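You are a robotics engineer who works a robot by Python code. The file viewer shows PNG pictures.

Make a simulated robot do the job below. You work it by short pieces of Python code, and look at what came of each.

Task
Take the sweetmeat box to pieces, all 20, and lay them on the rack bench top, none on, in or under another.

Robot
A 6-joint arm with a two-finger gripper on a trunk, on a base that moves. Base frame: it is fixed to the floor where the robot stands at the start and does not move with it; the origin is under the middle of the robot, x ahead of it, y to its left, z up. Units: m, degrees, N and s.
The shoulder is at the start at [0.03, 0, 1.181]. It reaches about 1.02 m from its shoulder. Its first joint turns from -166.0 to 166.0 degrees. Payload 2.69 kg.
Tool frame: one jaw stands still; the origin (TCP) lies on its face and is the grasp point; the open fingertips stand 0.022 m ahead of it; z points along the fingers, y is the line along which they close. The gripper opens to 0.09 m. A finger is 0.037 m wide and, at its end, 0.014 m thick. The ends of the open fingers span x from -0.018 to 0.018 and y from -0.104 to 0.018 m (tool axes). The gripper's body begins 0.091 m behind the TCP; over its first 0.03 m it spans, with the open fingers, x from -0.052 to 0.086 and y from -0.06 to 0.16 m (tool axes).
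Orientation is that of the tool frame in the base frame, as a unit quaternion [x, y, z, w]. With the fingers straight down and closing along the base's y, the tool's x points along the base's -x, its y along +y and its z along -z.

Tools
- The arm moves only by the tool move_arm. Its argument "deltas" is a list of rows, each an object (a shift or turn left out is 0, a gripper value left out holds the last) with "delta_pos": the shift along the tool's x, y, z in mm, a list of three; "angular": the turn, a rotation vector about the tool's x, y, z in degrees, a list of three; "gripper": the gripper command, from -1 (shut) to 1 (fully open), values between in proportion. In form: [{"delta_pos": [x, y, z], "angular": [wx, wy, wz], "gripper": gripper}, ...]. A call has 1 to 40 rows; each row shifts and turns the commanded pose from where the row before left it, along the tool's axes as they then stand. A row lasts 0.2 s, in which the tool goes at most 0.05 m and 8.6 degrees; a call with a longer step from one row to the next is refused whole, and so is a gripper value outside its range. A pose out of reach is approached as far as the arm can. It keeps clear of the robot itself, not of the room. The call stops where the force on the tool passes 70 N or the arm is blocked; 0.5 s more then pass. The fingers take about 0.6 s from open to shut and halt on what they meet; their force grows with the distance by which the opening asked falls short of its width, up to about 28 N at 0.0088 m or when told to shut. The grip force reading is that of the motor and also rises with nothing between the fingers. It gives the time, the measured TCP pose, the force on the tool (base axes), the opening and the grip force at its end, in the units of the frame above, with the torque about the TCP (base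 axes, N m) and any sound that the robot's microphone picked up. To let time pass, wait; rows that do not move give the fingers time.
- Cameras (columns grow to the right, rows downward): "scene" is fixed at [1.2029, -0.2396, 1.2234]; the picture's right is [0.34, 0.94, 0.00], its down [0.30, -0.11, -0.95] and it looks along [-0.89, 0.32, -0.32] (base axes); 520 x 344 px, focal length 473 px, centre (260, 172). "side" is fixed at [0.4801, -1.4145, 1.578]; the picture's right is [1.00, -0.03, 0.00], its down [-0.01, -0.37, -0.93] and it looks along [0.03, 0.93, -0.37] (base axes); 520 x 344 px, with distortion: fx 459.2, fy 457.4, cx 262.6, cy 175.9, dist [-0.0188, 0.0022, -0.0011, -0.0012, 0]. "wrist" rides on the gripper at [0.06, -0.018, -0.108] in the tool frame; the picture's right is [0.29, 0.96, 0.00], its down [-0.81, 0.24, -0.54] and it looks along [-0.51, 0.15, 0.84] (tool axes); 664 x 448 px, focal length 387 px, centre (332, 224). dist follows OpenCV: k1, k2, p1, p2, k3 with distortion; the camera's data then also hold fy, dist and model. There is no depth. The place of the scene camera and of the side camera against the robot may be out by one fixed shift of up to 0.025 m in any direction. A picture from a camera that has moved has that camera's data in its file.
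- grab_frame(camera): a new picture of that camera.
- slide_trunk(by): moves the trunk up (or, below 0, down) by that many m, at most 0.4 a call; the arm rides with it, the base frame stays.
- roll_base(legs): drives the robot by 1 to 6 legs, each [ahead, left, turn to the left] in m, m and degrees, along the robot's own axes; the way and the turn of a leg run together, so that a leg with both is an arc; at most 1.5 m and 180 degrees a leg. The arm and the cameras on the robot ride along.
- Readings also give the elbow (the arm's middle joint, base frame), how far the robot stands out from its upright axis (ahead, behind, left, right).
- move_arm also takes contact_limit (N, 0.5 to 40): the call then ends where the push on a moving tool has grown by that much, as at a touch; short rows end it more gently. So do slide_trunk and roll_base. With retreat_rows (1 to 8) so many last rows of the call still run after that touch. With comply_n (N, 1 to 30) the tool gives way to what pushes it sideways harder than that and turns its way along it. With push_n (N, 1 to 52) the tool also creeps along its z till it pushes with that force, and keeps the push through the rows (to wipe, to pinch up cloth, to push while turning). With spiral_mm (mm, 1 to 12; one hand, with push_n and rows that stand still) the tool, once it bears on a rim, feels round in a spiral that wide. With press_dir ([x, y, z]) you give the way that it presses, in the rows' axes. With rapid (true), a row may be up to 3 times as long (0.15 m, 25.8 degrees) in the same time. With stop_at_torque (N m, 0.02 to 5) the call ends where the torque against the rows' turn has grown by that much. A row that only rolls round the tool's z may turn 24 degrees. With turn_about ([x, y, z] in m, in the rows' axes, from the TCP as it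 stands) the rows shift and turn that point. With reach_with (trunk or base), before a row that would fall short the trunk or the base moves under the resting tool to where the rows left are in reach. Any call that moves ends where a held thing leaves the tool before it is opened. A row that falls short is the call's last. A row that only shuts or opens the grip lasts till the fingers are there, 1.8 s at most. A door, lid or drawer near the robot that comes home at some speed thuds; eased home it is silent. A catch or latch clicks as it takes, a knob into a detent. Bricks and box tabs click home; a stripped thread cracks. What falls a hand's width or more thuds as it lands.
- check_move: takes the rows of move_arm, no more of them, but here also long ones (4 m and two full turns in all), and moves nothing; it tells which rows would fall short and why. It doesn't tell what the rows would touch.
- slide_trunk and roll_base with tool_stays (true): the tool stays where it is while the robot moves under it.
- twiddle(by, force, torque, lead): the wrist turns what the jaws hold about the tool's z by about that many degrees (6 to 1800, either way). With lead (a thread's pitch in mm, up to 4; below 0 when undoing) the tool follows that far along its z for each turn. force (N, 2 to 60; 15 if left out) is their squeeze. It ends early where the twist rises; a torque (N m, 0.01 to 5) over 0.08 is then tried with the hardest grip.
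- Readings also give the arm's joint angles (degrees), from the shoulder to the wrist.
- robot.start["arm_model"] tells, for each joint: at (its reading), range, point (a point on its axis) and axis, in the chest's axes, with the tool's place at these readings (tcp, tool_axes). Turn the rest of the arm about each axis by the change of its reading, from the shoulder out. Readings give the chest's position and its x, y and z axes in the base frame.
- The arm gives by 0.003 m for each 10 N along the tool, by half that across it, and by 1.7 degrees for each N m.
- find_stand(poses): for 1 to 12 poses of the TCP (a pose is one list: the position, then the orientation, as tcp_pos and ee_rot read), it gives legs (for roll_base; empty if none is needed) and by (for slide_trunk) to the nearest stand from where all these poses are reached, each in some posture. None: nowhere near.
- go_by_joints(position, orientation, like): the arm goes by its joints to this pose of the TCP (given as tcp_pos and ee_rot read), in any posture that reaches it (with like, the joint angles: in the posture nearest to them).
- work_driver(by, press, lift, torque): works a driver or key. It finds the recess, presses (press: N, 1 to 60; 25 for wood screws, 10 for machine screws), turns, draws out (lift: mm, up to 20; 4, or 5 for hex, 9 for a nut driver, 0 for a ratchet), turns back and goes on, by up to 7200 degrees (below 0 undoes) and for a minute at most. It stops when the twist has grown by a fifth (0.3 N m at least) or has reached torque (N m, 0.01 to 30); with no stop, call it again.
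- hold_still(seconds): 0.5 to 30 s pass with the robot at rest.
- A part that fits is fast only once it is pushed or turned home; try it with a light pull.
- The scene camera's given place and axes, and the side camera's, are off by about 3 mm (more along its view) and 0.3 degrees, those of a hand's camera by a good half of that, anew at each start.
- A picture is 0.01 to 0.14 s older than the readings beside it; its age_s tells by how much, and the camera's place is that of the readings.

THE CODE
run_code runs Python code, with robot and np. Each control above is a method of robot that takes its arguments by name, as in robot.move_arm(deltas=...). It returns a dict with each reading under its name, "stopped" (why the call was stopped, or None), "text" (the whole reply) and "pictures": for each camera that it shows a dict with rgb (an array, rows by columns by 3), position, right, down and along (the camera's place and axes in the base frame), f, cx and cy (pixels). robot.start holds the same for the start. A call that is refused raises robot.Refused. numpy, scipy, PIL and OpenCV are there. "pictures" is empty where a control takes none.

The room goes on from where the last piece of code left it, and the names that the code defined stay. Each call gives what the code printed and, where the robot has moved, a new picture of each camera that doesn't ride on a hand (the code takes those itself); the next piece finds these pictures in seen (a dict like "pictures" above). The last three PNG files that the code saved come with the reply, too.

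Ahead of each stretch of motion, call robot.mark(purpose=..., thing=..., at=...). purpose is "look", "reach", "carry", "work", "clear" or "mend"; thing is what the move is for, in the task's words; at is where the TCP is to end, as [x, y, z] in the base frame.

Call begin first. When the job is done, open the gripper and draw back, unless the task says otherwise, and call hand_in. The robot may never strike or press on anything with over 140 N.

Request:
begin()

```text
The code runs in /workdir/runs/start0.
t: 0.0
tcp_pos: [0.3399, -0.2974, 1.1604]
ee_rot: [0.0, 1.0, 0.001, -0.001]
wrist_force: [-0.4, -0.3, -0.3]
torque: [0.01, 0.03, -0.01]
gripper_width: 0.0897
grip_force: 0.1
joint angles: [43.8, 7.7, 0.0, 116.6, 0.0, 55.7, -43.8]
elbow: [0.0994, -0.0667, 1.5774]
trunk travel left (down, up): [-0.25, 0.29]
robot x, y, heading: [0.0012, 0.0015, 0.1]
stands out: [0.406, 0.27, 0.27, 0.403]
chest position: [0.0012, -0.0021, 1.1811]
chest axes: [[1.0, 0.0, -0.0017], [0.0, 1.0, 0.0012], [0.0017, -0.0012, 1.0]]
at 0 s; pictures: scene, side
```

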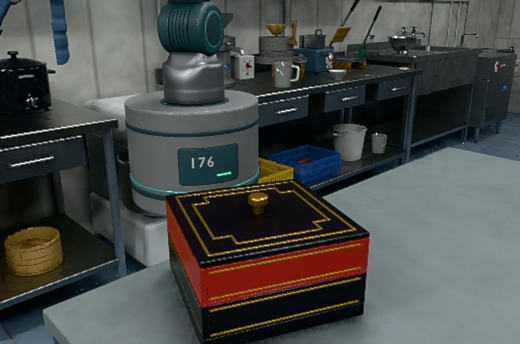

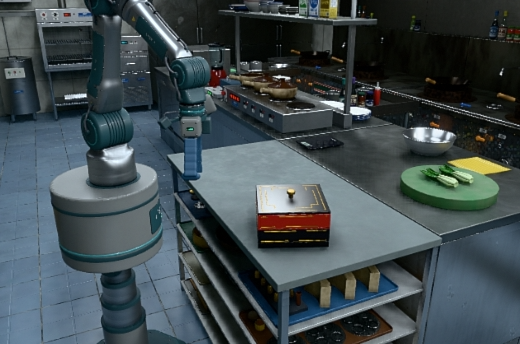

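```python
import json, numpy as np, cv2
from PIL import Image
s=robot.start
for k,v in s.items():
    if k not in('pictures','text'): print(k,v)
for c,p in s['pictures'].items():
    print(c,{k:v for k,v in p.items() if k!='rgb'})
def save(p,name,crop=None,scale=3):
    a=p['rgb'] if isinstance(p,dict) else p
    if crop: a=a[crop[1]:crop[3],crop[0]:crop[2]]
    a=cv2.resize(a,None,fx=scale,fy=scale,interpolation=cv2.INTER_CUBIC)
    Image.fromarray(a).save(name)
save(s['pictures']['scene'],'scene.png',None,3)
save(s['pictures']['side'],'side.png',None,3)
w=robot.grab_frame(camera='wrist')
print(w.keys())
p=w['pictures']['wrist']; print({k:v for k,v in p.items() if k!='rgb'})
save(p,'wrist.png',None,2)
```

```text
stopped None
t 0.0
tcp_pos [0.3399, -0.2974, 1.1604]
ee_rot [0.0, 1.0, 0.001, -0.001]
wrist_force [-0.4, -0.3, -0.3]
torque [0.01, 0.03, -0.01]
gripper_width 0.0897
grip_force 0.1
joint angles [43.8, 7.7, 0.0, 116.6, 0.0, 55.7, -43.8]
elbow [0.0994, -0.0667, 1.5774]
trunk travel left (down, up) [-0.25, 0.29]
robot x, y, heading [0.0012, 0.0015, 0.1]
stands out [0.406, 0.27, 0.27, 0.403]
chest position [0.0012, -0.0021, 1.1811]
chest axes [[1.0, 0.0, -0.0017], [0.0, 1.0, 0.0012], [0.0017, -0.0012, 1.0]]
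arm_model {'at': [43.82, 7.73, 0.0, 116.56, 0.02, 55.68, -43.84], 'range': [[-164.0, 164.0], [-84.0, 118.0], [0.0, 0.0], [2.0, 147.0], [-164.0, 164.0], [-115.0, 115.0], [-172.0, 172.0]], 'point': [[0.0283, 0.0013, -0.1724], [0.028, 0.0015, 0.0007], [0.0396, -0.0097, 0.1213], [0.095, -0.0629, 0.3975], [0.1825, -0.1469, 0.3629], [0.3345, -0.2928, 0.22], [0.3347, -0.2929, 0.15]], 'axis': [[0.0017, -0.0012, -1.0], [0.6925, 0.7215, 0.0003], [0.0, 0.0, 0.0], [0.6925, 0.7215, 0.0003], [0.5971, -0.5729, -0.5616], [0.6926, 0.7214, 0.0005], [0.0024, -0.0016, -1.0]], 'slides': [False, False, False, False, False, False, False], 'tcp': [0.3351, -0.2932, -0.018], 'tool_axes': [[-1.0, -0.0001, -0.0024], [-0.0001, 1.0, -0.0016], [0.0024, -0.0016, -1.0]]}
scene {'position': array([ 1.2029, -0.2396,  1.2234]), 'right': array([0.3416, 0.9399, 0.    ]), 'down': array([ 0.3042, -0.1105, -0.9462]), 'along': array([-0.8893,  0.3232, -0.3236]), 'f': 472.6, 'cx': 260.0, 'cy': 172.0, 'age_s': 0.038}
wrist {'position': array([ 0.2786, -0.3137,  1.2697]), 'right': array([-2.884e-01,  9.575e-01,  7.000e-04]), 'down': array([0.8087, 0.2432, 0.5356]), 'along': array([ 0.5127,  0.1549, -0.8444]), 'f': 387.2, 'cx': 332.0, 'cy': 224.0, 'age_s': 0.031}
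side {'position': array([ 0.4801, -1.4145,  1.578 ]), 'right': array([ 0.9994, -0.0346,  0.    ]), 'down': array([-0.0128, -0.3689, -0.9294]), 'along': array([ 0.0321,  0.9288, -0.3691]), 'f': 459.2, 'cx': 262.6, 'cy': 175.9, 'fy': 457.4, 'dist': array([-0.0188,  0.0022, -0.0011, -0.0012,  0.    ]), 'model': 'radial', 'age_s': 0.071}
dict_keys(['stopped', 'text', 'taken', 'pictures'])
{'position': array([ 0.2786, -0.3137,  1.2697]), 'right': array([-2.884e-01,  9.575e-01,  7.000e-04]), 'down': array([0.8087, 0.2432, 0.5356]), 'along': array([ 0.5127,  0.1549, -0.8444]), 'f': 387.2, 'cx': 332.0, 'cy': 224.0, 'age_s': 0.031}
at 0 s; pictures: scene.png, side.png, wrist.png
```

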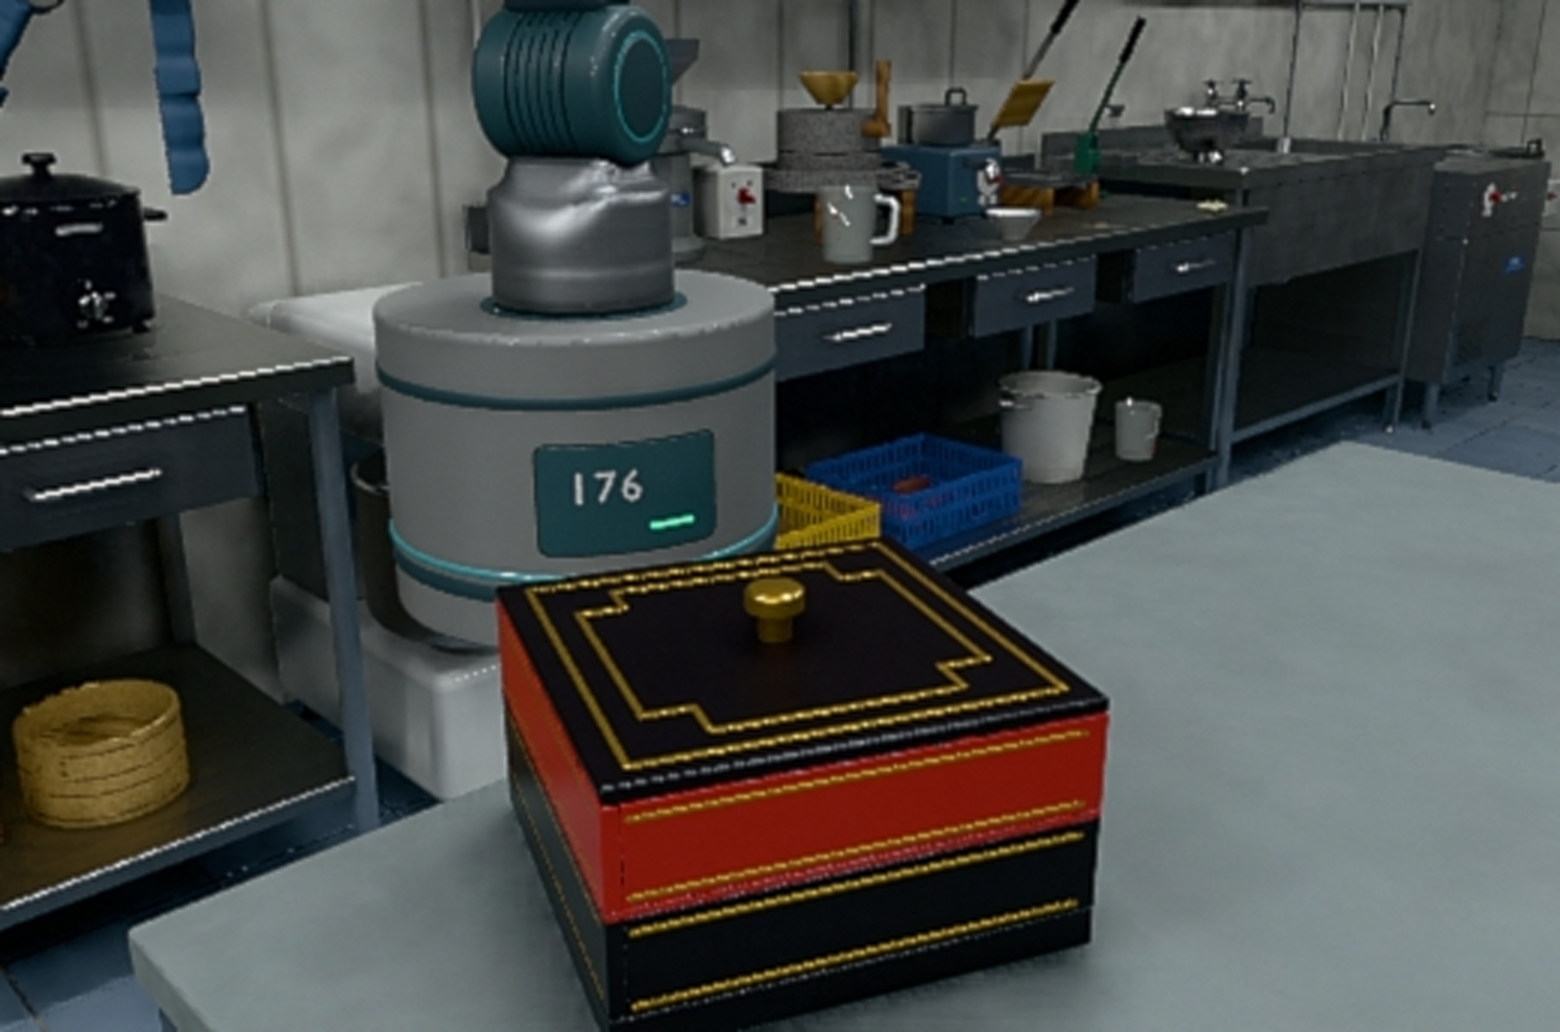

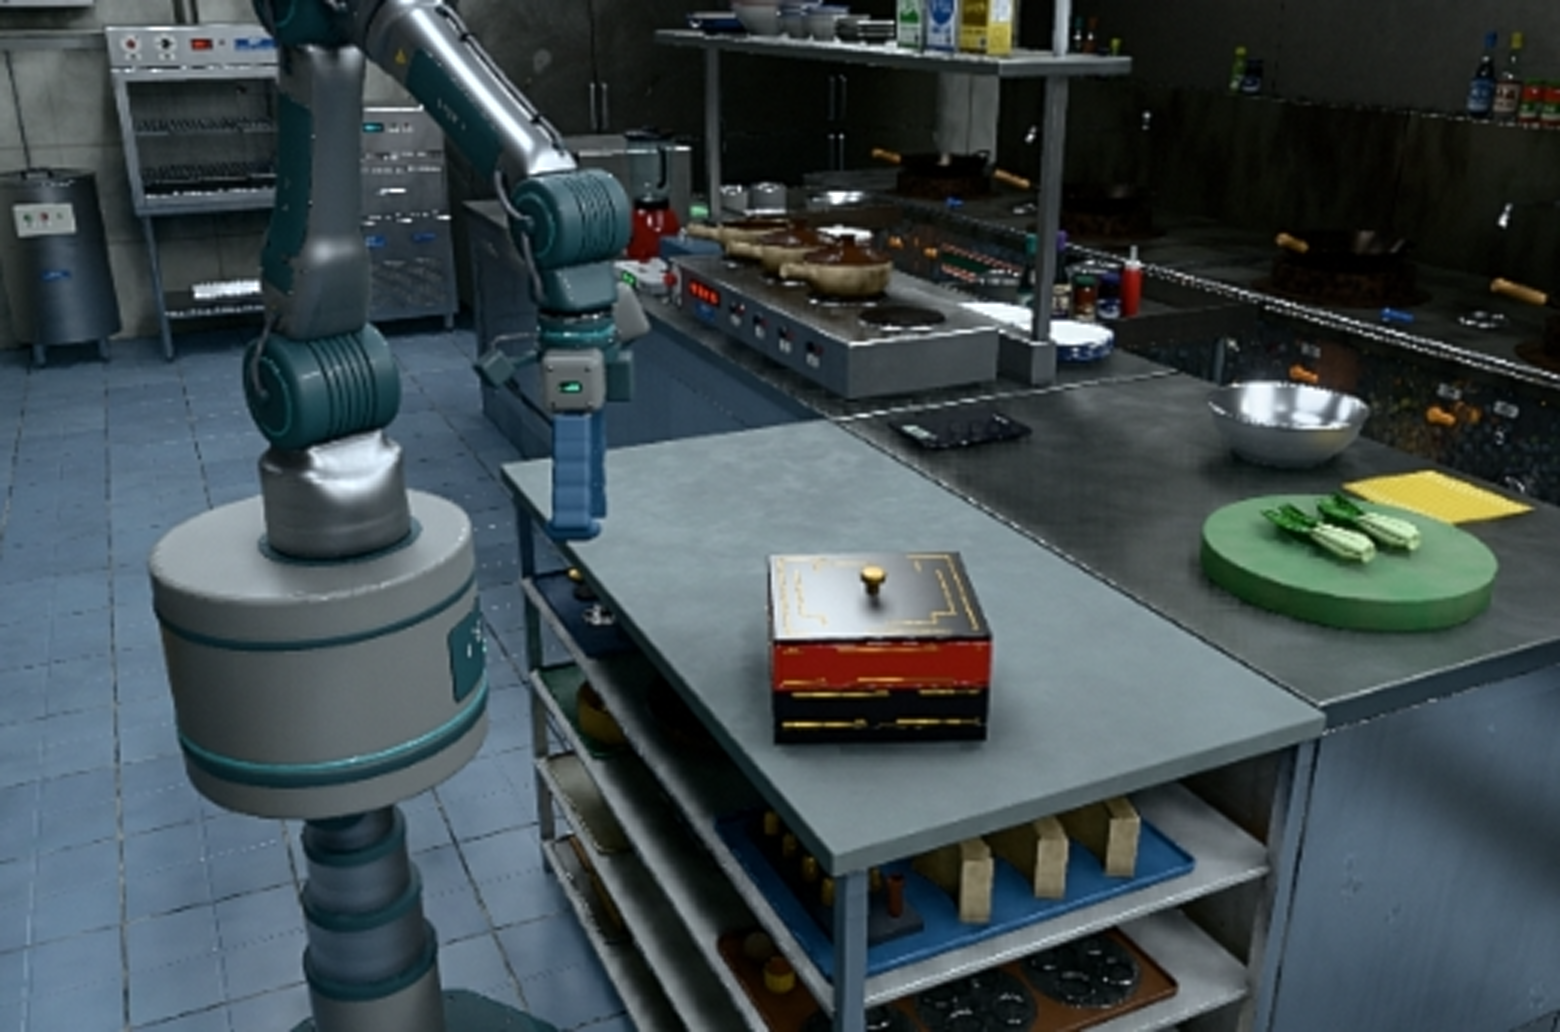

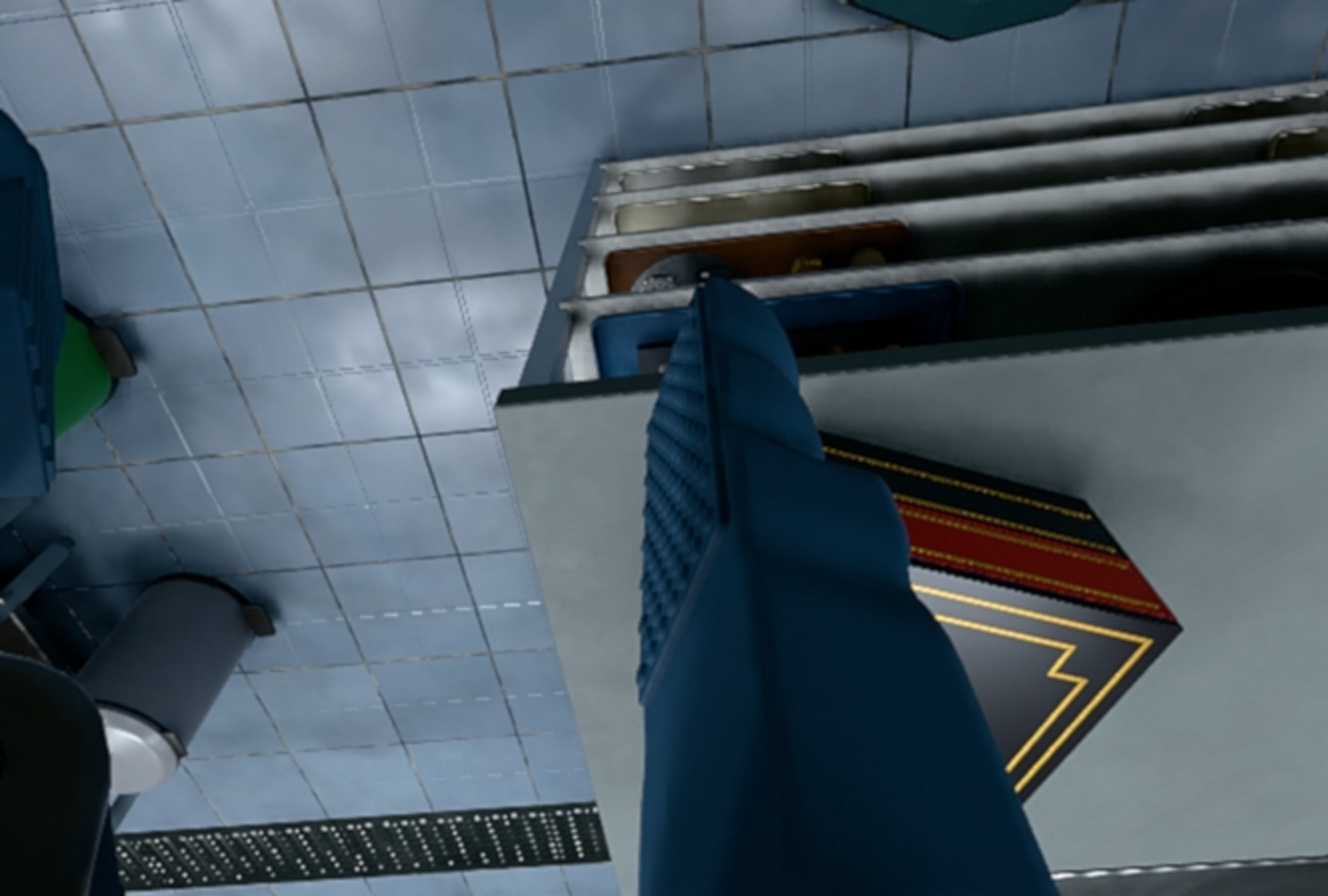

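```python
from scipy.spatial.transform import Rotation as Rot
from scipy.optimize import least_squares
def ray(p,u,v):
    f=p['f']; fy=p.get('fy',f)
    if 'dist' in p and p['dist'] is not None:
        K=np.array([[f,0,p['cx']],[0,fy,p['cy']],[0,0,1]])
        x,y=cv2.undistortPoints(np.array([[[u,v]]],float),K,np.array(p['dist'],float))[0,0]
    else: x,y=(u-p['cx'])/f,(v-p['cy'])/fy
    d=np.array(p['along'])+x*np.array(p['right'])+y*np.array(p['down'])
    return np.array(p['position'],float),d/np.linalg.norm(d)
def proj(p,X):
    X=np.atleast_2d(X)-p['position']
    z=X@p['along']; x=X@p['right']/z; y=X@p['down']/z
    if 'dist' in p and p['dist'] is not None:
        k1,k2,p1,p2,k3=p['dist']; r2=x*x+y*y; g=1+k1*r2+k2*r2**2+k3*r2**3
        x,y=x*g+2*p1*x*y+p2*(r2+2*x*x), y*g+p1*(r2+2*y*y)+2*p2*x*y
    return np.stack([p['cx']+p['f']*x,p['cy']+p.get('fy',p['f'])*y],1)
def tri(*rs):
    A=np.zeros((3,3));b=np.zeros(3)
    for o,d in rs:
        M=np.eye(3)-np.outer(d,d);A+=M;b+=M@o
    X=np.linalg.solve(A,b)
    return X,[round(float(np.linalg.norm(np.cross(X-o,d))),4) for o,d in rs]
def onz(p,u,v,z):
    o,d=ray(p,u,v); return o+d*(z-o[2])/d[2]
np.set_printoptions(precision=4,suppress=True,linewidth=160)
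S0=s['pictures']['scene'];D0=s['pictures']['side'];W0=p
def r3(p,u,v,k=3): return ray(p,u/k,v/k)
pts={'knob':((774,592),(874,572)),'+x-y':((604,790),(991,635)),'+x+y':((1108,700),(959,552)),'-x-y':((497,590),(772,638)),'-x+y':((884,538),(768,555)),
'tab near':((130,933),(835,855)),'tab farleft':((1343,442),(502,465))}
for k,(a,b) in pts.items(): print(k,tri(r3(S0,*a),r3(D0,*b)))
print('-x+y w',tri(r3(S0,884,538),r3(D0,768,555),r3(W0,1183,628,2)))
print('tab w',tri(r3(S0,130,933),r3(D0,835,855),r3(W0,496,405,2)))
save(S0,'a.png',(150,160,390,344),6)
save(D0,'b.png',(240,170,350,260),10)
```

```text
knob (array([ 0.6225, -0.0317,  0.9748]), [0.0002, 0.0002])
+x-y (array([ 0.734 , -0.1406,  0.9501]), [0.0012, 0.0012])
+x+y (array([0.7341, 0.0803, 0.951 ]), [0.0009, 0.0009])
-x-y (array([ 0.5082, -0.1433,  0.9494]), [0.0013, 0.0013])
-x+y (array([0.5085, 0.076 , 0.9507]), [0.0006, 0.0006])
tab near (array([ 0.5611, -0.3343,  0.8184]), [0.0011, 0.0011])
tab farleft (array([0.0763, 0.7885, 0.8223]), [0.0004, 0.0004])
-x+y w (array([0.5081, 0.0741, 0.949 ]), [0.0021, 0.003, 0.0049])
tab w (array([ 0.5574, -0.3404,  0.8179]), [0.0062, 0.005, 0.0087])
at 0 s; pictures: a.png, b.png
```

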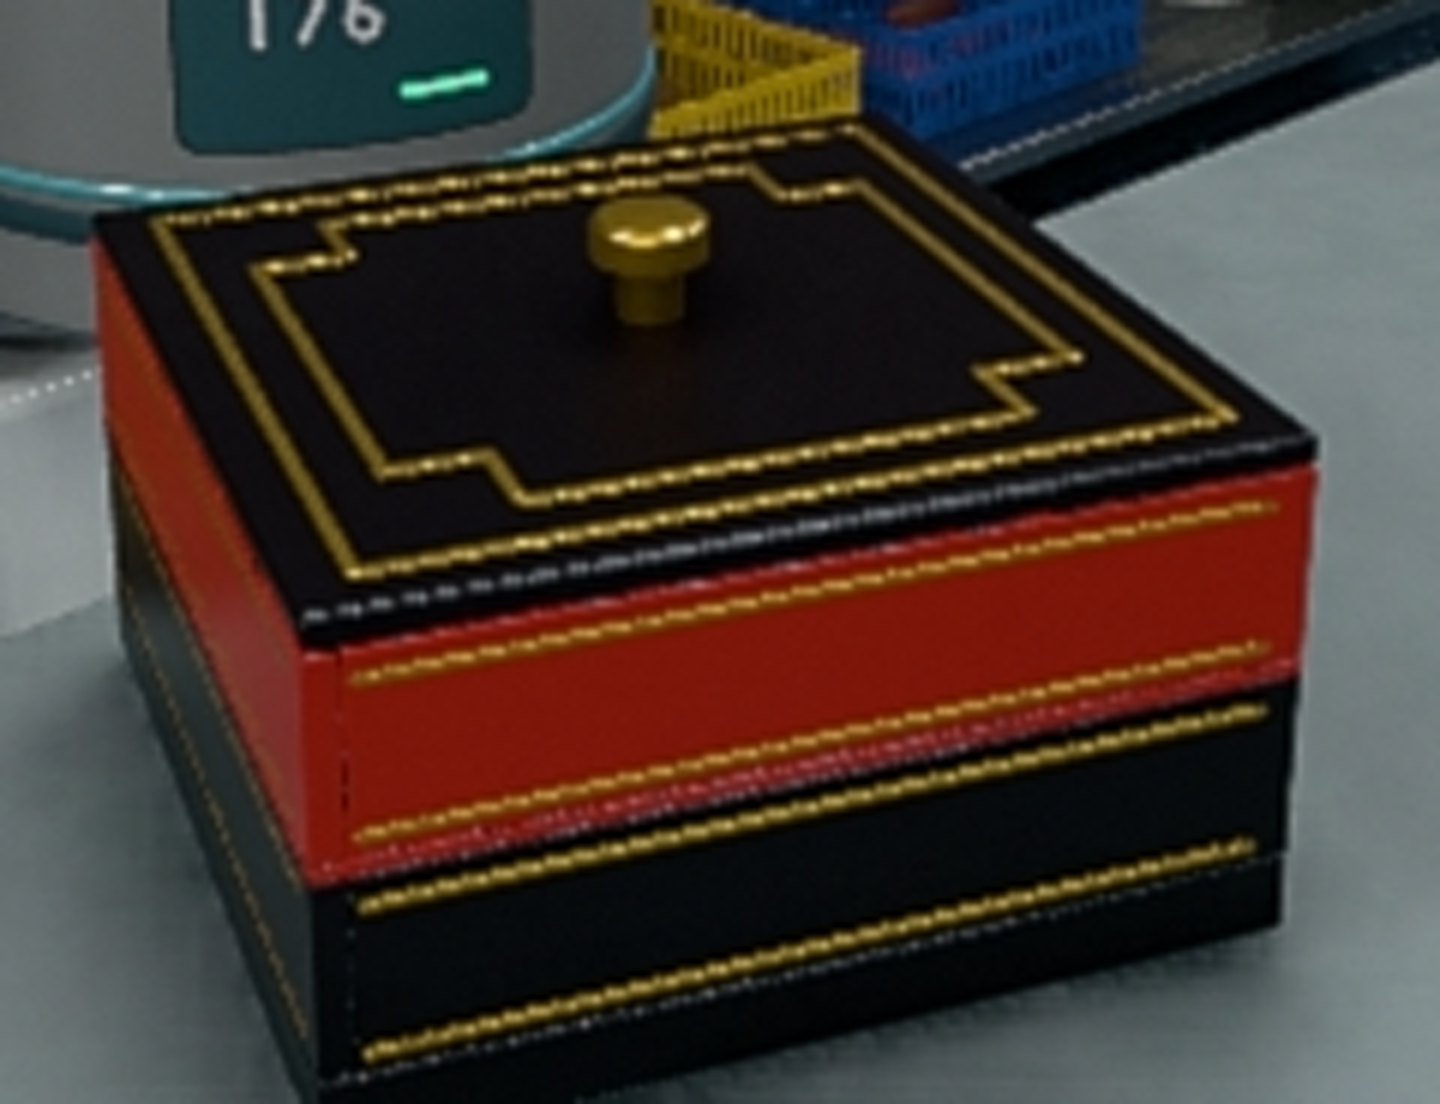

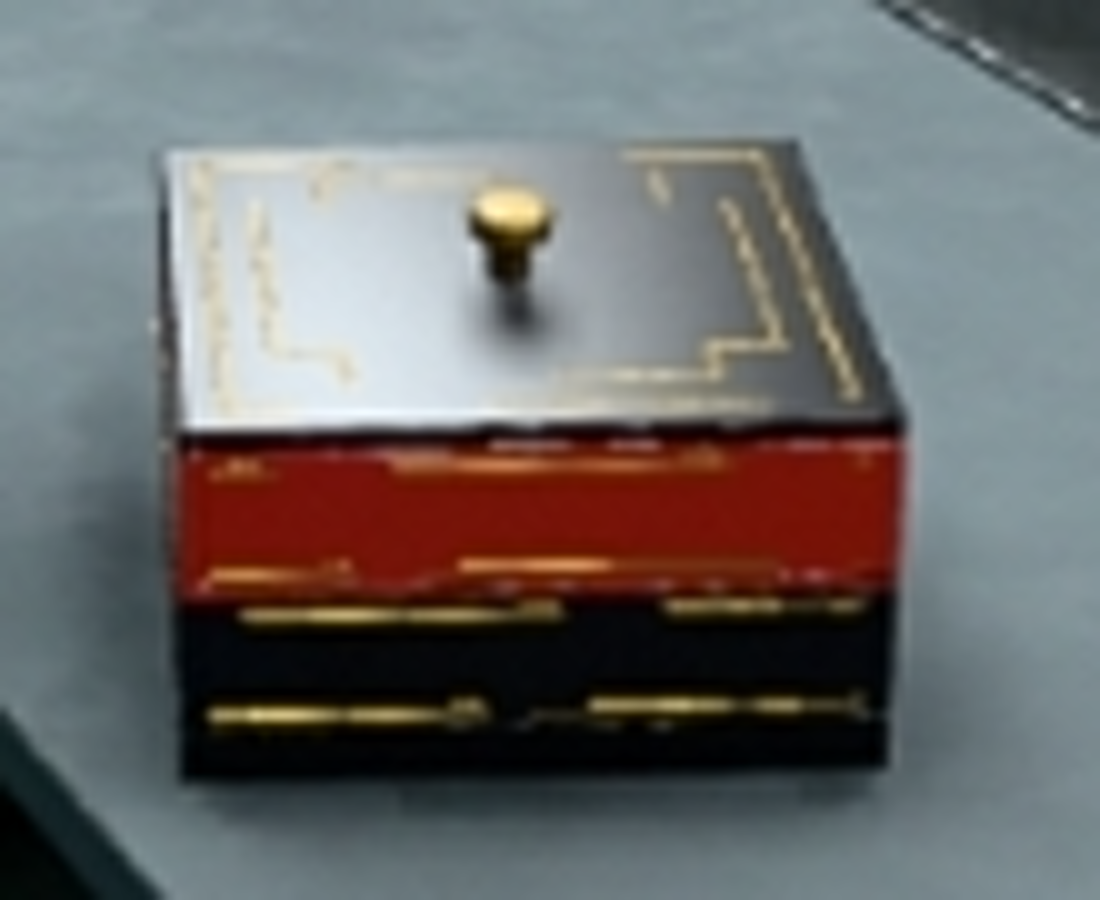

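```python
for k,uv in {'right':(1324,712),'far right':(830,420),'near':(835,855),'farleft':(502,465)}.items(): print(k,onz(D0,uv[0]/3,uv[1]/3,0.82))
from scipy.spatial.transform import Slerp
R0=Rot.from_quat([0,1,0,0])
def RY(deg): return Rot.from_euler('z',deg,degrees=True)*R0
def g_of(w): return float(np.clip(w/0.045-1,-1,1))
st={'p':np.array(s['tcp_pos']),'R':Rot.from_quat(s['ee_rot']),'g':1.0,'r':s}
def upd(r,show=True):
    st['r']=r; st['mp']=np.array(r['tcp_pos']); st['mR']=Rot.from_quat(r['ee_rot'])
    if show:
        e=(st['mR']*R0.inv()).as_euler('zyx',degrees=True)
        print('t',r['t'],'tcp',r['tcp_pos'],'ypr',np.round(e,1),'F',r['wrist_force'],'T',r['torque'],'w',r['gripper_width'],'gf',r['grip_force'],'stop',r['stopped'],'J',r.get('joint angles'))
        ex=[l for l in r['text'].split('\n') if not any(l.startswith(x) for x in('t:','tcp_pos','ee_rot','wrist_force','torque','gripper_width','grip_force','joint angles','elbow','trunk travel','robot x','stands out','chest'))]
        if ex: print('   ',' | '.join(ex))
def plan(wps,vmax=0.045,wmax=8.0,acc=0.016,rad=0.04,p0=None,Rs=None,g0=None,vend=None):
    """wps: list of (pos,R or None,gripper or None); rounded corners, eased ends"""
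    P=[st['p'] if p0 is None else p0];Rr=[st['R'] if Rs is None else Rs];G=[st['g'] if g0 is None else g0]
    for w in wps:
        P.append(np.array(w[0],float));Rr.append(w[1] if w[1] is not None else Rr[-1]);G.append(w[2] if len(w)>2 and w[2] is not None else G[-1])
    L=[max(np.linalg.norm(P[i+1]-P[i]),np.degrees((Rr[i+1]*Rr[i].inv()).magnitude())*vmax/wmax,1e-5) for i in range(len(P)-1)]
    cs=np.r_[0,np.cumsum(L)];P=np.array(P)
    sl=Slerp(cs,Rot.from_quat([r.as_quat() for r in Rr]))
    def lin(x): return np.array([np.interp(x,cs,P[:,k]) for k in range(3)])
    def pos(x):
        for i in range(1,len(cs)-1):
            r=min(rad,L[i-1]/2,L[i]/2)
            if abs(x-cs[i])<r:
                t=(x-cs[i]+r)/(2*r);return (1-t)**2*lin(cs[i]-r)+2*t*(1-t)*P[i]+t*t*lin(cs[i]+r)
        return lin(x)
    T=cs[-1]
    for n in range(1,200):
        v=np.array([min(vmax,acc*(i+0.8),(acc if vend is None else vend)*(n-i-0.3)) for i in range(n)])
        if v.sum()>=T: break
    xs=np.minimum(np.cumsum(v)*T/v.sum(),T)
    return [(pos(x),sl(x),float(np.interp(x,cs,G))) for x in xs]
def rows_of(poses,p=None,R=None):
    p=st['p'] if p is None else p;R=st['R'] if R is None else R;rows=[]
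    for q,Q,g in poses:
        rows.append({'delta_pos':(R.inv().apply(q-p)*1000).tolist(),'angular':(R.inv()*Q).as_rotvec(degrees=True).tolist(),'gripper':g});p,R=q,Q
    return rows
def run(poses,show=True,**kw):
    r=robot.move_arm(deltas=rows_of(poses),**kw);upd(r,show)
    st['g']=poses[-1][2]
    if r['stopped'] is None: st['p'],st['R']=poses[-1][0].copy(),poses[-1][1]
    else: st['p'],st['R']=st['mp'].copy(),st['mR']
    return r
def go(wps,kw={},**k): return run(plan(wps,**k),**kw)
def chk(poses): return robot.check_move(deltas=rows_of(poses))['text']
def cam(c): return robot.grab_frame(camera=c)['pictures'][c]
tgt=[0.618,-0.018,1.05]
ps=plan([(tgt,RY(0),g_of(0.05))]);print(len(ps),chk(ps))
robot.mark(purpose='reach',thing='lid of the sweetmeat box',at=tgt)
run(ps)
W1=cam('wrist');save(W1,'wrist.png',None,2)
```

```text
right [ 1.1257 -0.0883  0.82  ]
far right [0.6432 1.0341 0.82  ]
near [ 0.5614 -0.3382  0.82  ]
farleft [0.0748 0.7964 0.82  ]
12 every row is in reach
t 4.0 tcp [0.616, -0.0148, 1.0517] ypr [-0.1  0.  -0.2] F [0.1, -0.5, -0.1] T [0.01, 0.01, 0.0] w 0.0501 gf 0.0 stop None J [1.4, 34.7, 0.0, 93.5, -0.3, 51.6, -1.2]
    joints allow a turn about the tool's z of: [170.0, -170.0]
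at 4 s; pictures: scene, side, wrist.png
```

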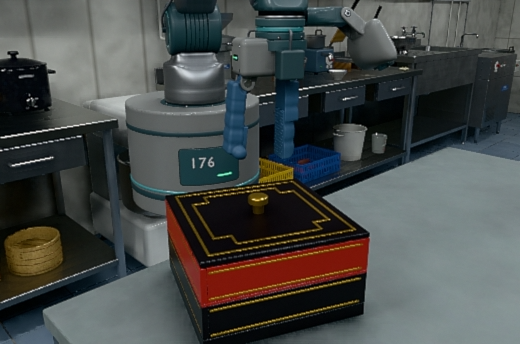

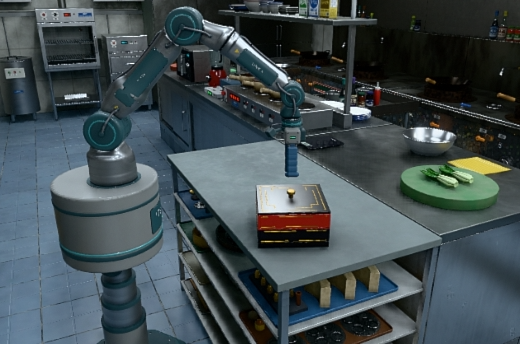

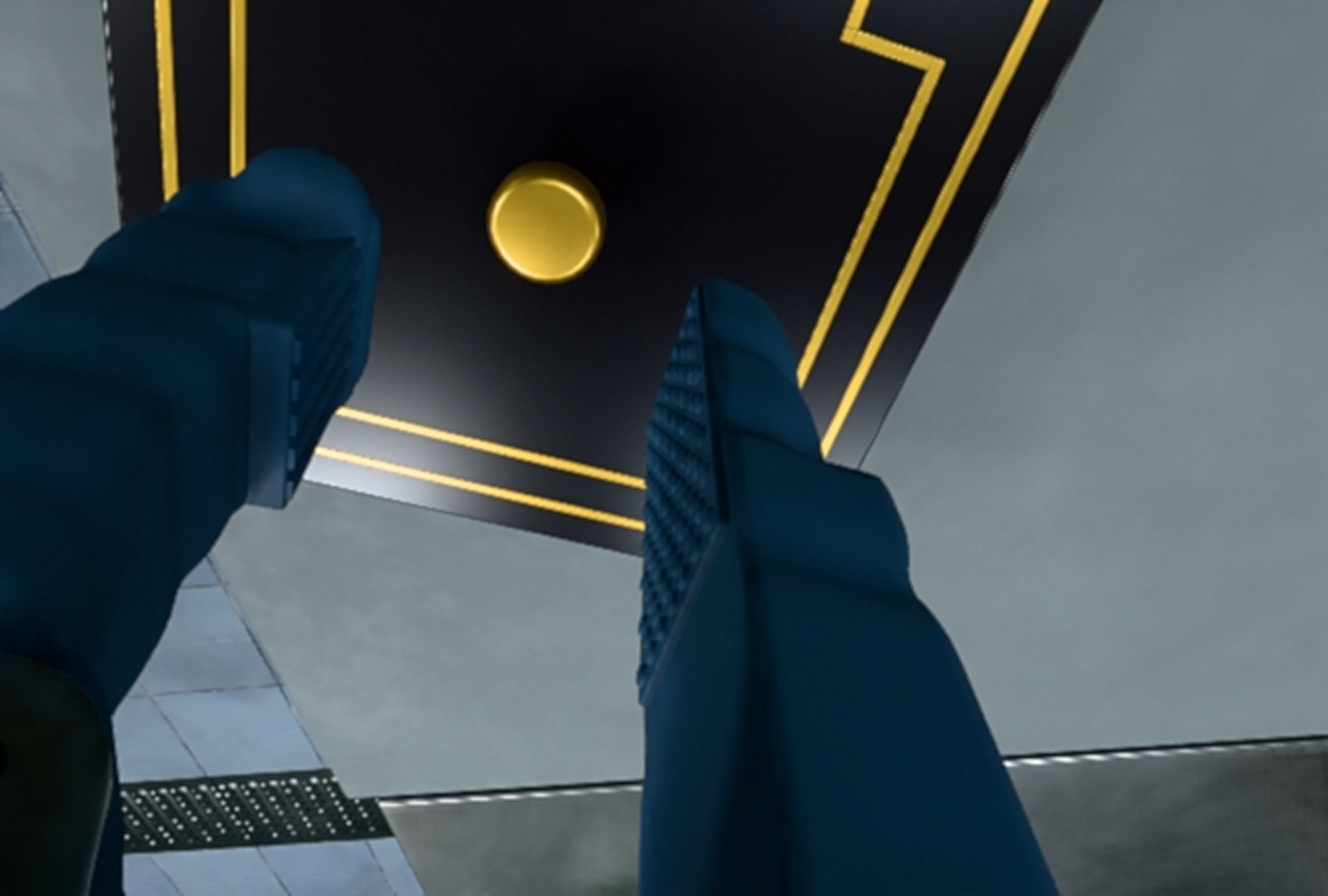

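```python
S1=seen['scene'];D1=seen['side']
print(st['r']['text'])
print({k:v for k,v in W1.items() if k!='rgb'})
def over(p,name,pts,crop,scale,lines=[]):
    a=p['rgb'][crop[1]:crop[3],crop[0]:crop[2]]
    a=cv2.resize(a,None,fx=scale,fy=scale,interpolation=cv2.INTER_CUBIC).copy()
    tf=lambda X:((proj(p,X)-np.array(crop[:2]))*scale)
    for X in pts:
        u,v=tf(X)[0];cv2.drawMarker(a,(int(round(u)),int(round(v))),(255,0,255),cv2.MARKER_CROSS,9,1)
    for l in lines:
        cv2.polylines(a,[np.round(tf(np.array(l))).astype(np.int32)],False,(0,255,0),1)
    Image.fromarray(a).save(name)
def tool(x,y,z): return st['mp']+st['mR'].apply([x,y,z])
fp=[tool(x,y,z) for x in(-.018,.018) for y in(0,.014) for z in (0,.022)]
over(S1,'a.png',fp,(200,0,400,220),5)
over(D1,'b.png',fp,(250,100,340,210),10)
over(W1,'c.png',fp,(0,0,664,448),2)
print(tri(r3(S0,774,592),r3(D0,874,572),r3(W1,547,230,2)))
for z in (0.97,0.975,0.98): print(onz(W1,547/2,230/2,z))
```

```text
t: 4.0
tcp_pos: [0.616, -0.0148, 1.0517]
ee_rot: [0.001, 1.0, -0.002, 0.0]
wrist_force: [0.1, -0.5, -0.1]
torque: [0.01, 0.01, 0.0]
gripper_width: 0.0501
grip_force: 0.0
joint angles: [1.4, 34.7, 0.0, 93.5, -0.3, 51.6, -1.2]
elbow: [0.2957, -0.0078, 1.4924]
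joints allow a turn about the tool's z of: [170.0, -170.0]
trunk travel left (down, up): [-0.25, 0.29]
robot x, y, heading: [0.0012, 0.0015, 0.1]
stands out: [0.683, 0.27, 0.27, 0.27]
chest position: [0.004, -0.0005, 1.1812]
chest axes: [[1.0, 0.0, -0.0033], [0.0, 1.0, 0.0001], [0.0033, -0.0001, 1.0]]
{'position': array([ 0.5563, -0.0322,  1.1613]), 'right': array([-0.2856,  0.9583, -0.0045]), 'down': array([0.8084, 0.2435, 0.5359]), 'along': array([ 0.5147,  0.1495, -0.8442]), 'f': 387.2, 'cx': 332.0, 'cy': 224.0, 'age_s': 0.024}
(array([ 0.6212, -0.0379,  0.9759]), [0.0063, 0.0015, 0.007])
[ 0.6198 -0.0445  0.97  ]
[ 0.6182 -0.0442  0.975 ]
[ 0.6165 -0.0438  0.98  ]
at 4 s; pictures: a.png, b.png, c.png
```

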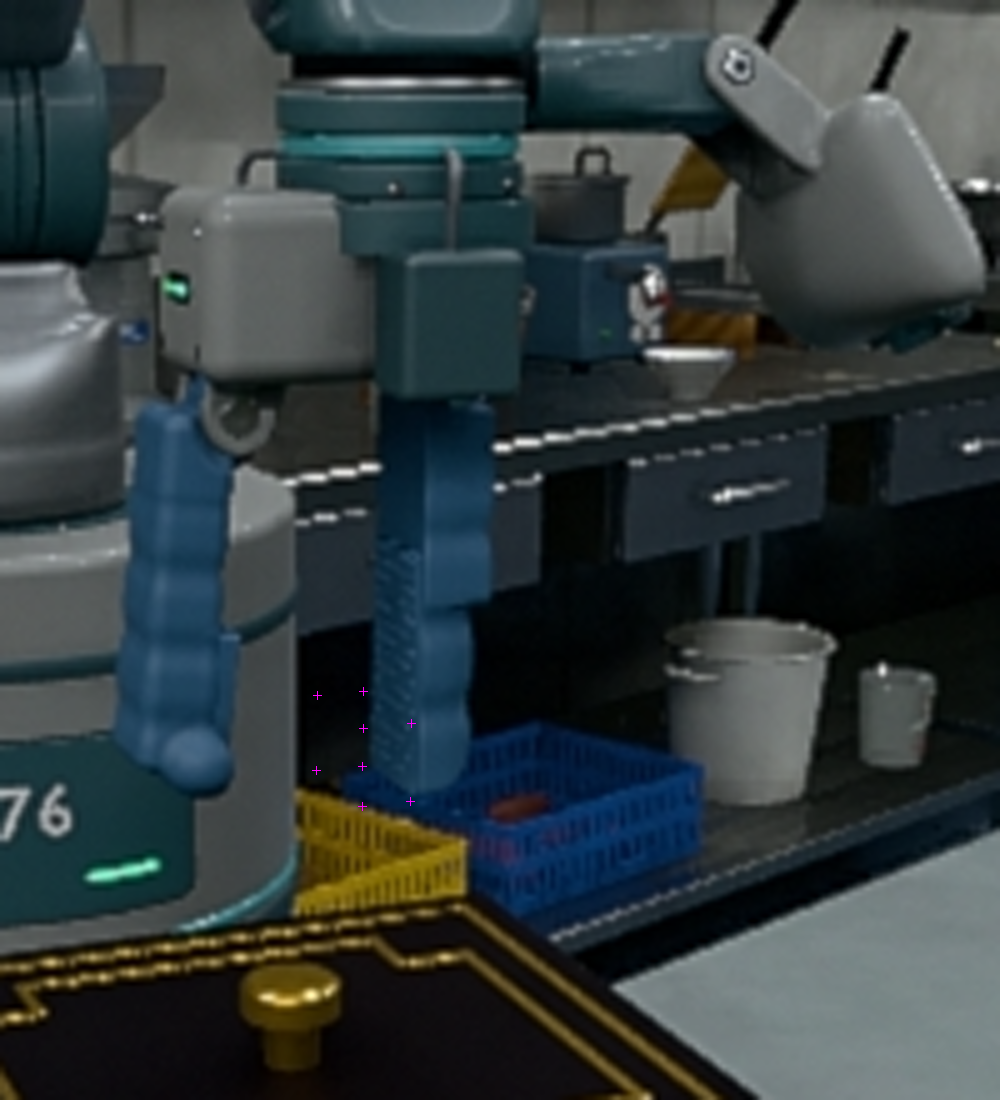

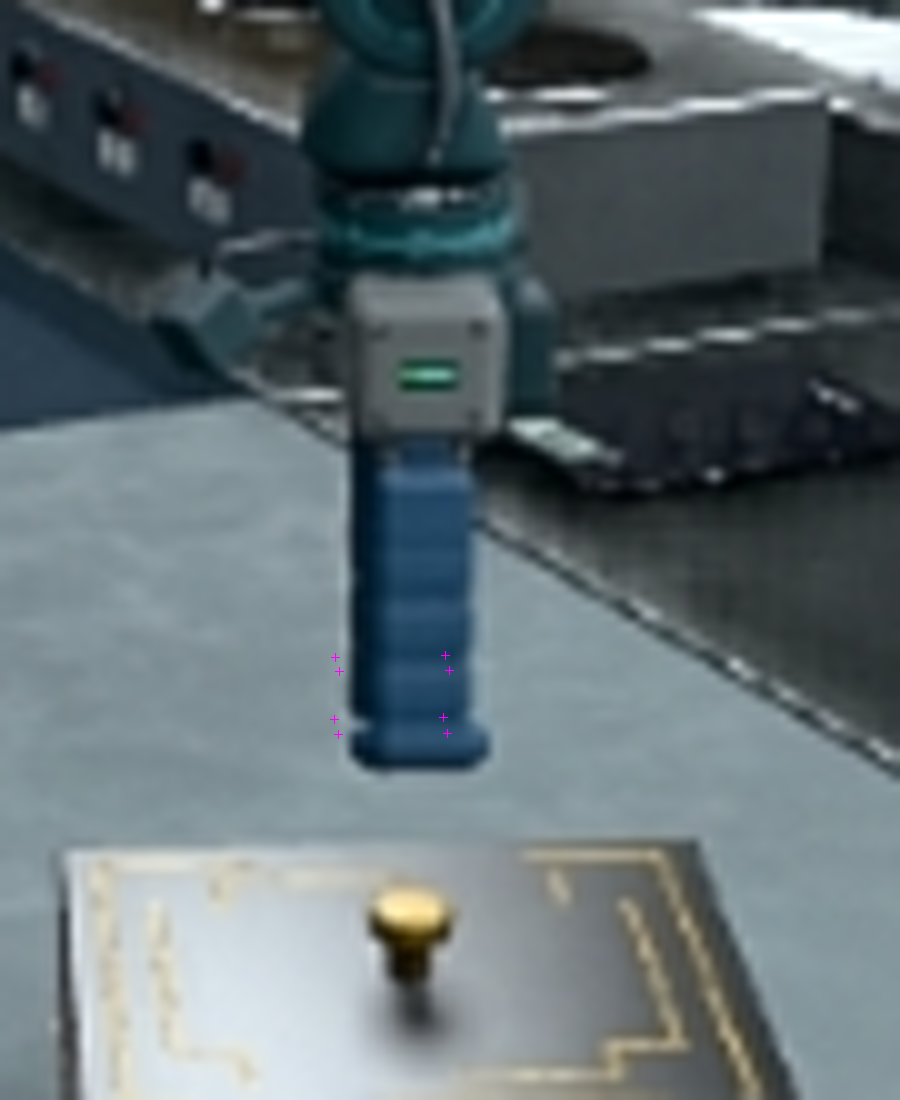

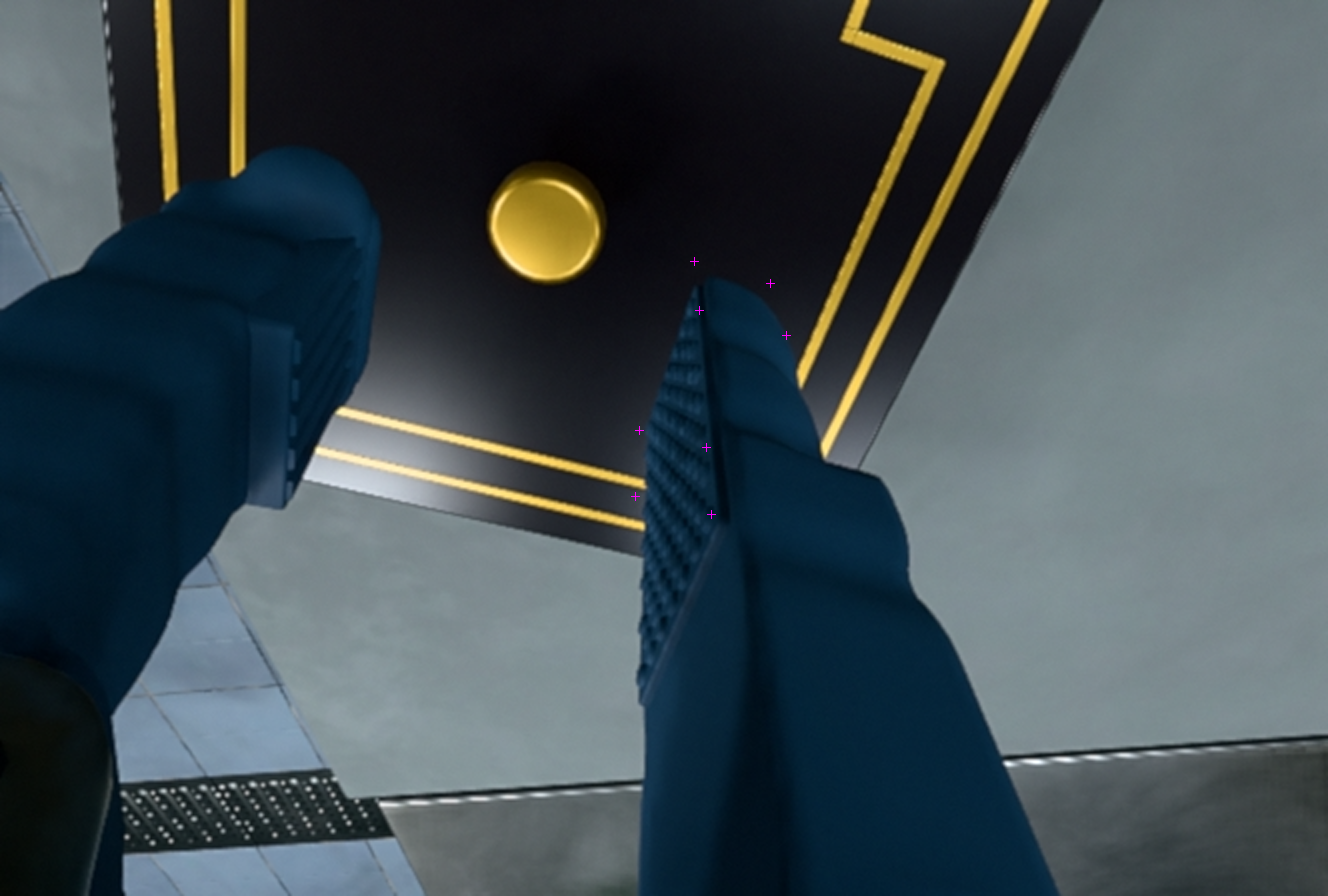

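```python
SH=np.array([-0.005,-0.013,-0.002])
def fx(p):
    q=dict(p);q['position']=np.array(p['position'])+SH;return q
def sync(): st['p'],st['R']=st['mp'].copy(),st['mR']
def grip(g,n=1,**kw):
    return run([(st['p'],st['R'],g)]*n,**kw)
sync()
tgt=[0.6180,-0.0295,0.976]
robot.mark(purpose='reach',thing='lid of the sweetmeat box',at=tgt)
go([([0.618,-0.026,1.0],RY(0),g_of(0.045)),(tgt,RY(0),g_of(0.045))],acc=0.008,vend=0.005)
W2=cam('wrist');save(W2,'a.png',None,2)
print(onz(W2,332,224,0.975))
kn=np.array([0.618,-0.0443,0.976])
circ=lambda c,r:[c+r*np.array([np.cos(a),np.sin(a),0]) for a in np.linspace(0,2*np.pi,40)]
over(W2,'a.png',[tool(x,0,z) for x in(-.018,0,.018) for z in(0,.022)],(0,0,664,448),2,[circ(kn,0.014)])
save(cam('scene'),'b.png',(200,100,340,240),7)
```

```text
t 5.7 tcp [0.6174, -0.0308, 0.9748] ypr [-0.1 -0.   0.3] F [-0.2, -0.3, 0.5] T [0.0, -0.01, 0.01] w 0.0452 gf 0.0 stop None J [3.1, 41.4, 0.0, 95.0, 0.4, 43.5, -3.3]
    joints allow a turn about the tool's z of: [170.0, -170.0]
[ 0.624  -0.0272  0.975 ]
at 6 s; pictures: scene, side, a.png, b.png
```

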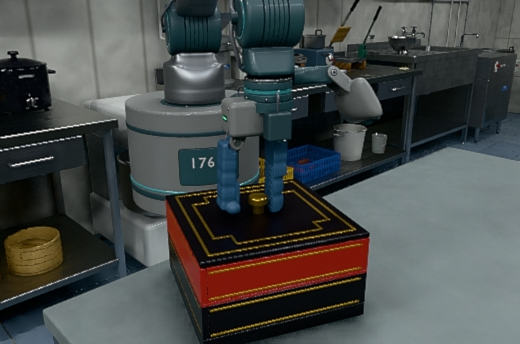

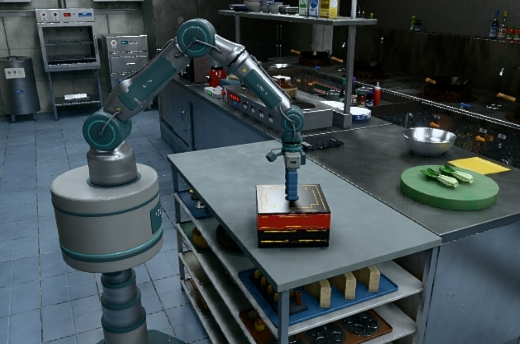

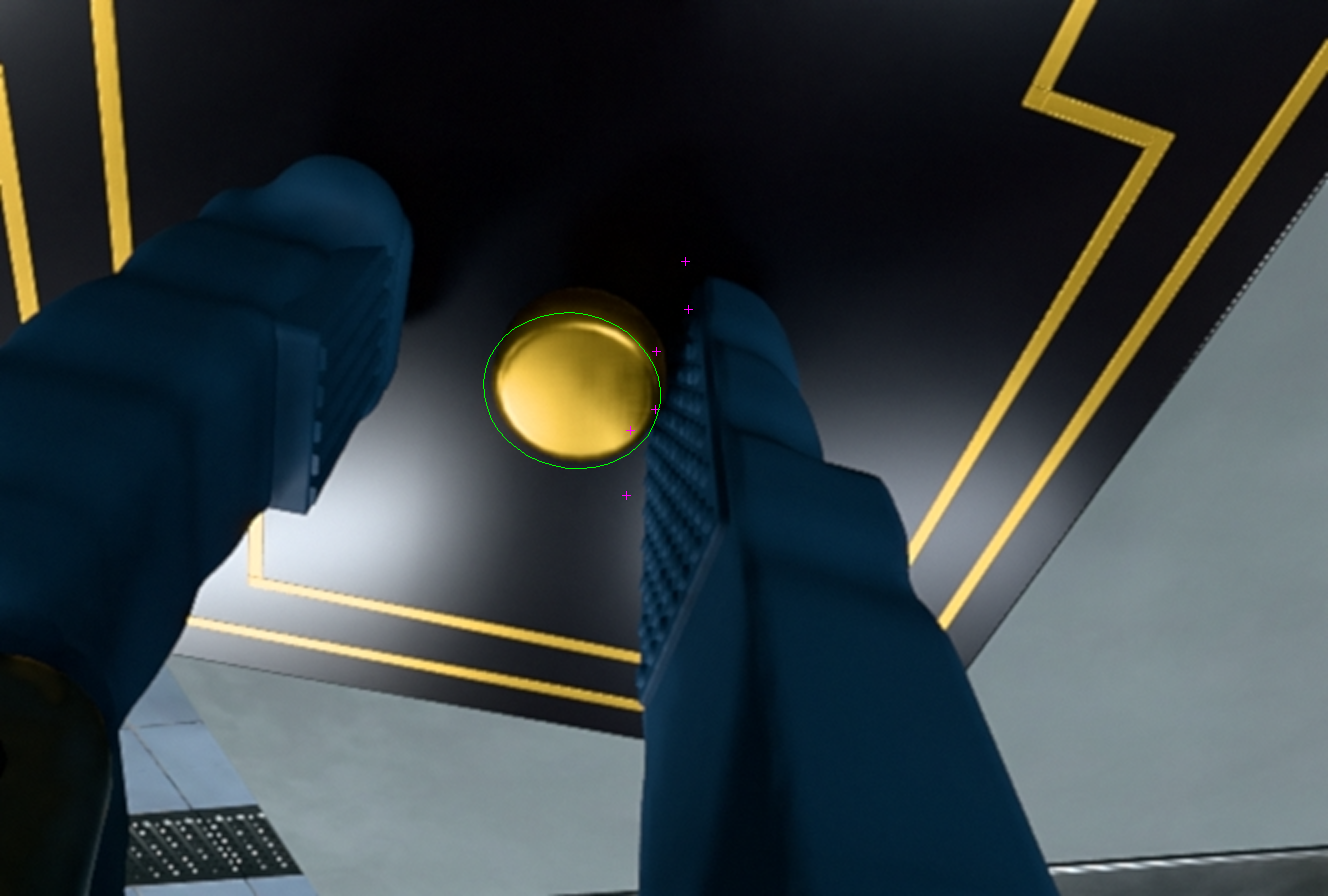

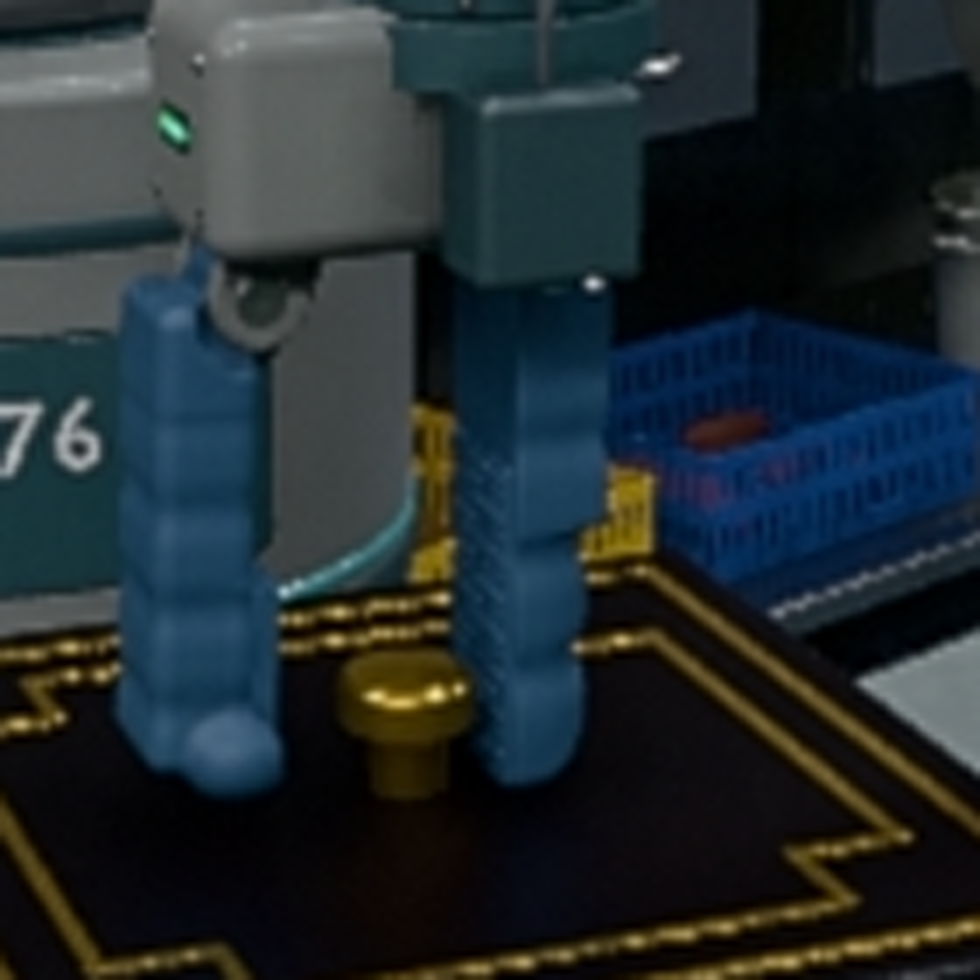

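```python
def camtool(W,p,R):
    M=np.array([W['right'],W['down'],W['along']]).T
    return R.inv().apply(W['position']-p), R.inv().as_matrix()@M
print(camtool(W0,np.array(s['tcp_pos']),Rot.from_quat(s['ee_rot'])))
print(camtool(W1,np.array([0.616,-0.0148,1.0517]),Rot.from_quat([0.001,1,-0.002,0])))
print(camtool(W2,st['mp'],st['mR']))
robot.mark(purpose='reach',thing='lid of the sweetmeat box',at=st['p'].tolist())
grip(-1)
save(cam('scene'),'a.png',(200,100,340,240),7)
tgt=st['p']+[0,0,0.06]
robot.mark(purpose='carry',thing='lid of the sweetmeat box',at=tgt.tolist())
go([(tgt,None,None)],acc=0.006,vend=0.012)
save(cam('scene'),'b.png',(140,100,400,344),5)
save(cam('wrist'),'c.png',None,2)
```

```text
(array([ 0.0615, -0.0161, -0.1092]), array([[ 0.2884, -0.8076, -0.5144],
       [ 0.9575,  0.2443,  0.1532],
       [ 0.0018, -0.5367,  0.8437]]))
(array([ 0.0597, -0.018 , -0.1095]), array([[ 0.2875, -0.8079, -0.5144],
       [ 0.9577,  0.243 ,  0.1539],
       [ 0.0007, -0.5369,  0.8436]]))
(array([ 0.0598, -0.0164, -0.1098]), array([[ 0.2888, -0.8091, -0.5118],
       [ 0.9573,  0.2445,  0.1537],
       [ 0.0007, -0.5343,  0.8453]]))
t 6.4 tcp [0.6178, -0.028, 0.9763] ypr [-0.2 -0.   0.9] F [-0.5, 0.8, 0.4] T [0.52, -0.02, -0.05] w 0.0256 gf 28.0 stop None J [3.2, 41.3, 0.0, 95.1, 1.2, 43.4, -4.0]
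    mean force: [-0.26, -0.18, 0.2] | joints allow a turn about the tool's z of: [170.0, -170.0]
t 7.9 tcp [0.6181, -0.0303, 1.0368] ypr [ 0.  -0.2  0.3] F [-0.1, 0.5, -4.3] T [0.07, -0.01, 0.03] w 0.0243 gf 28.1 stop None J [3.2, 36.1, 0.0, 93.6, 0.4, 50.1, -3.3]
    joints allow a turn about the tool's z of: [170.0, -170.0]
at 8 s; pictures: scene, side, a.png, b.png, c.png
```

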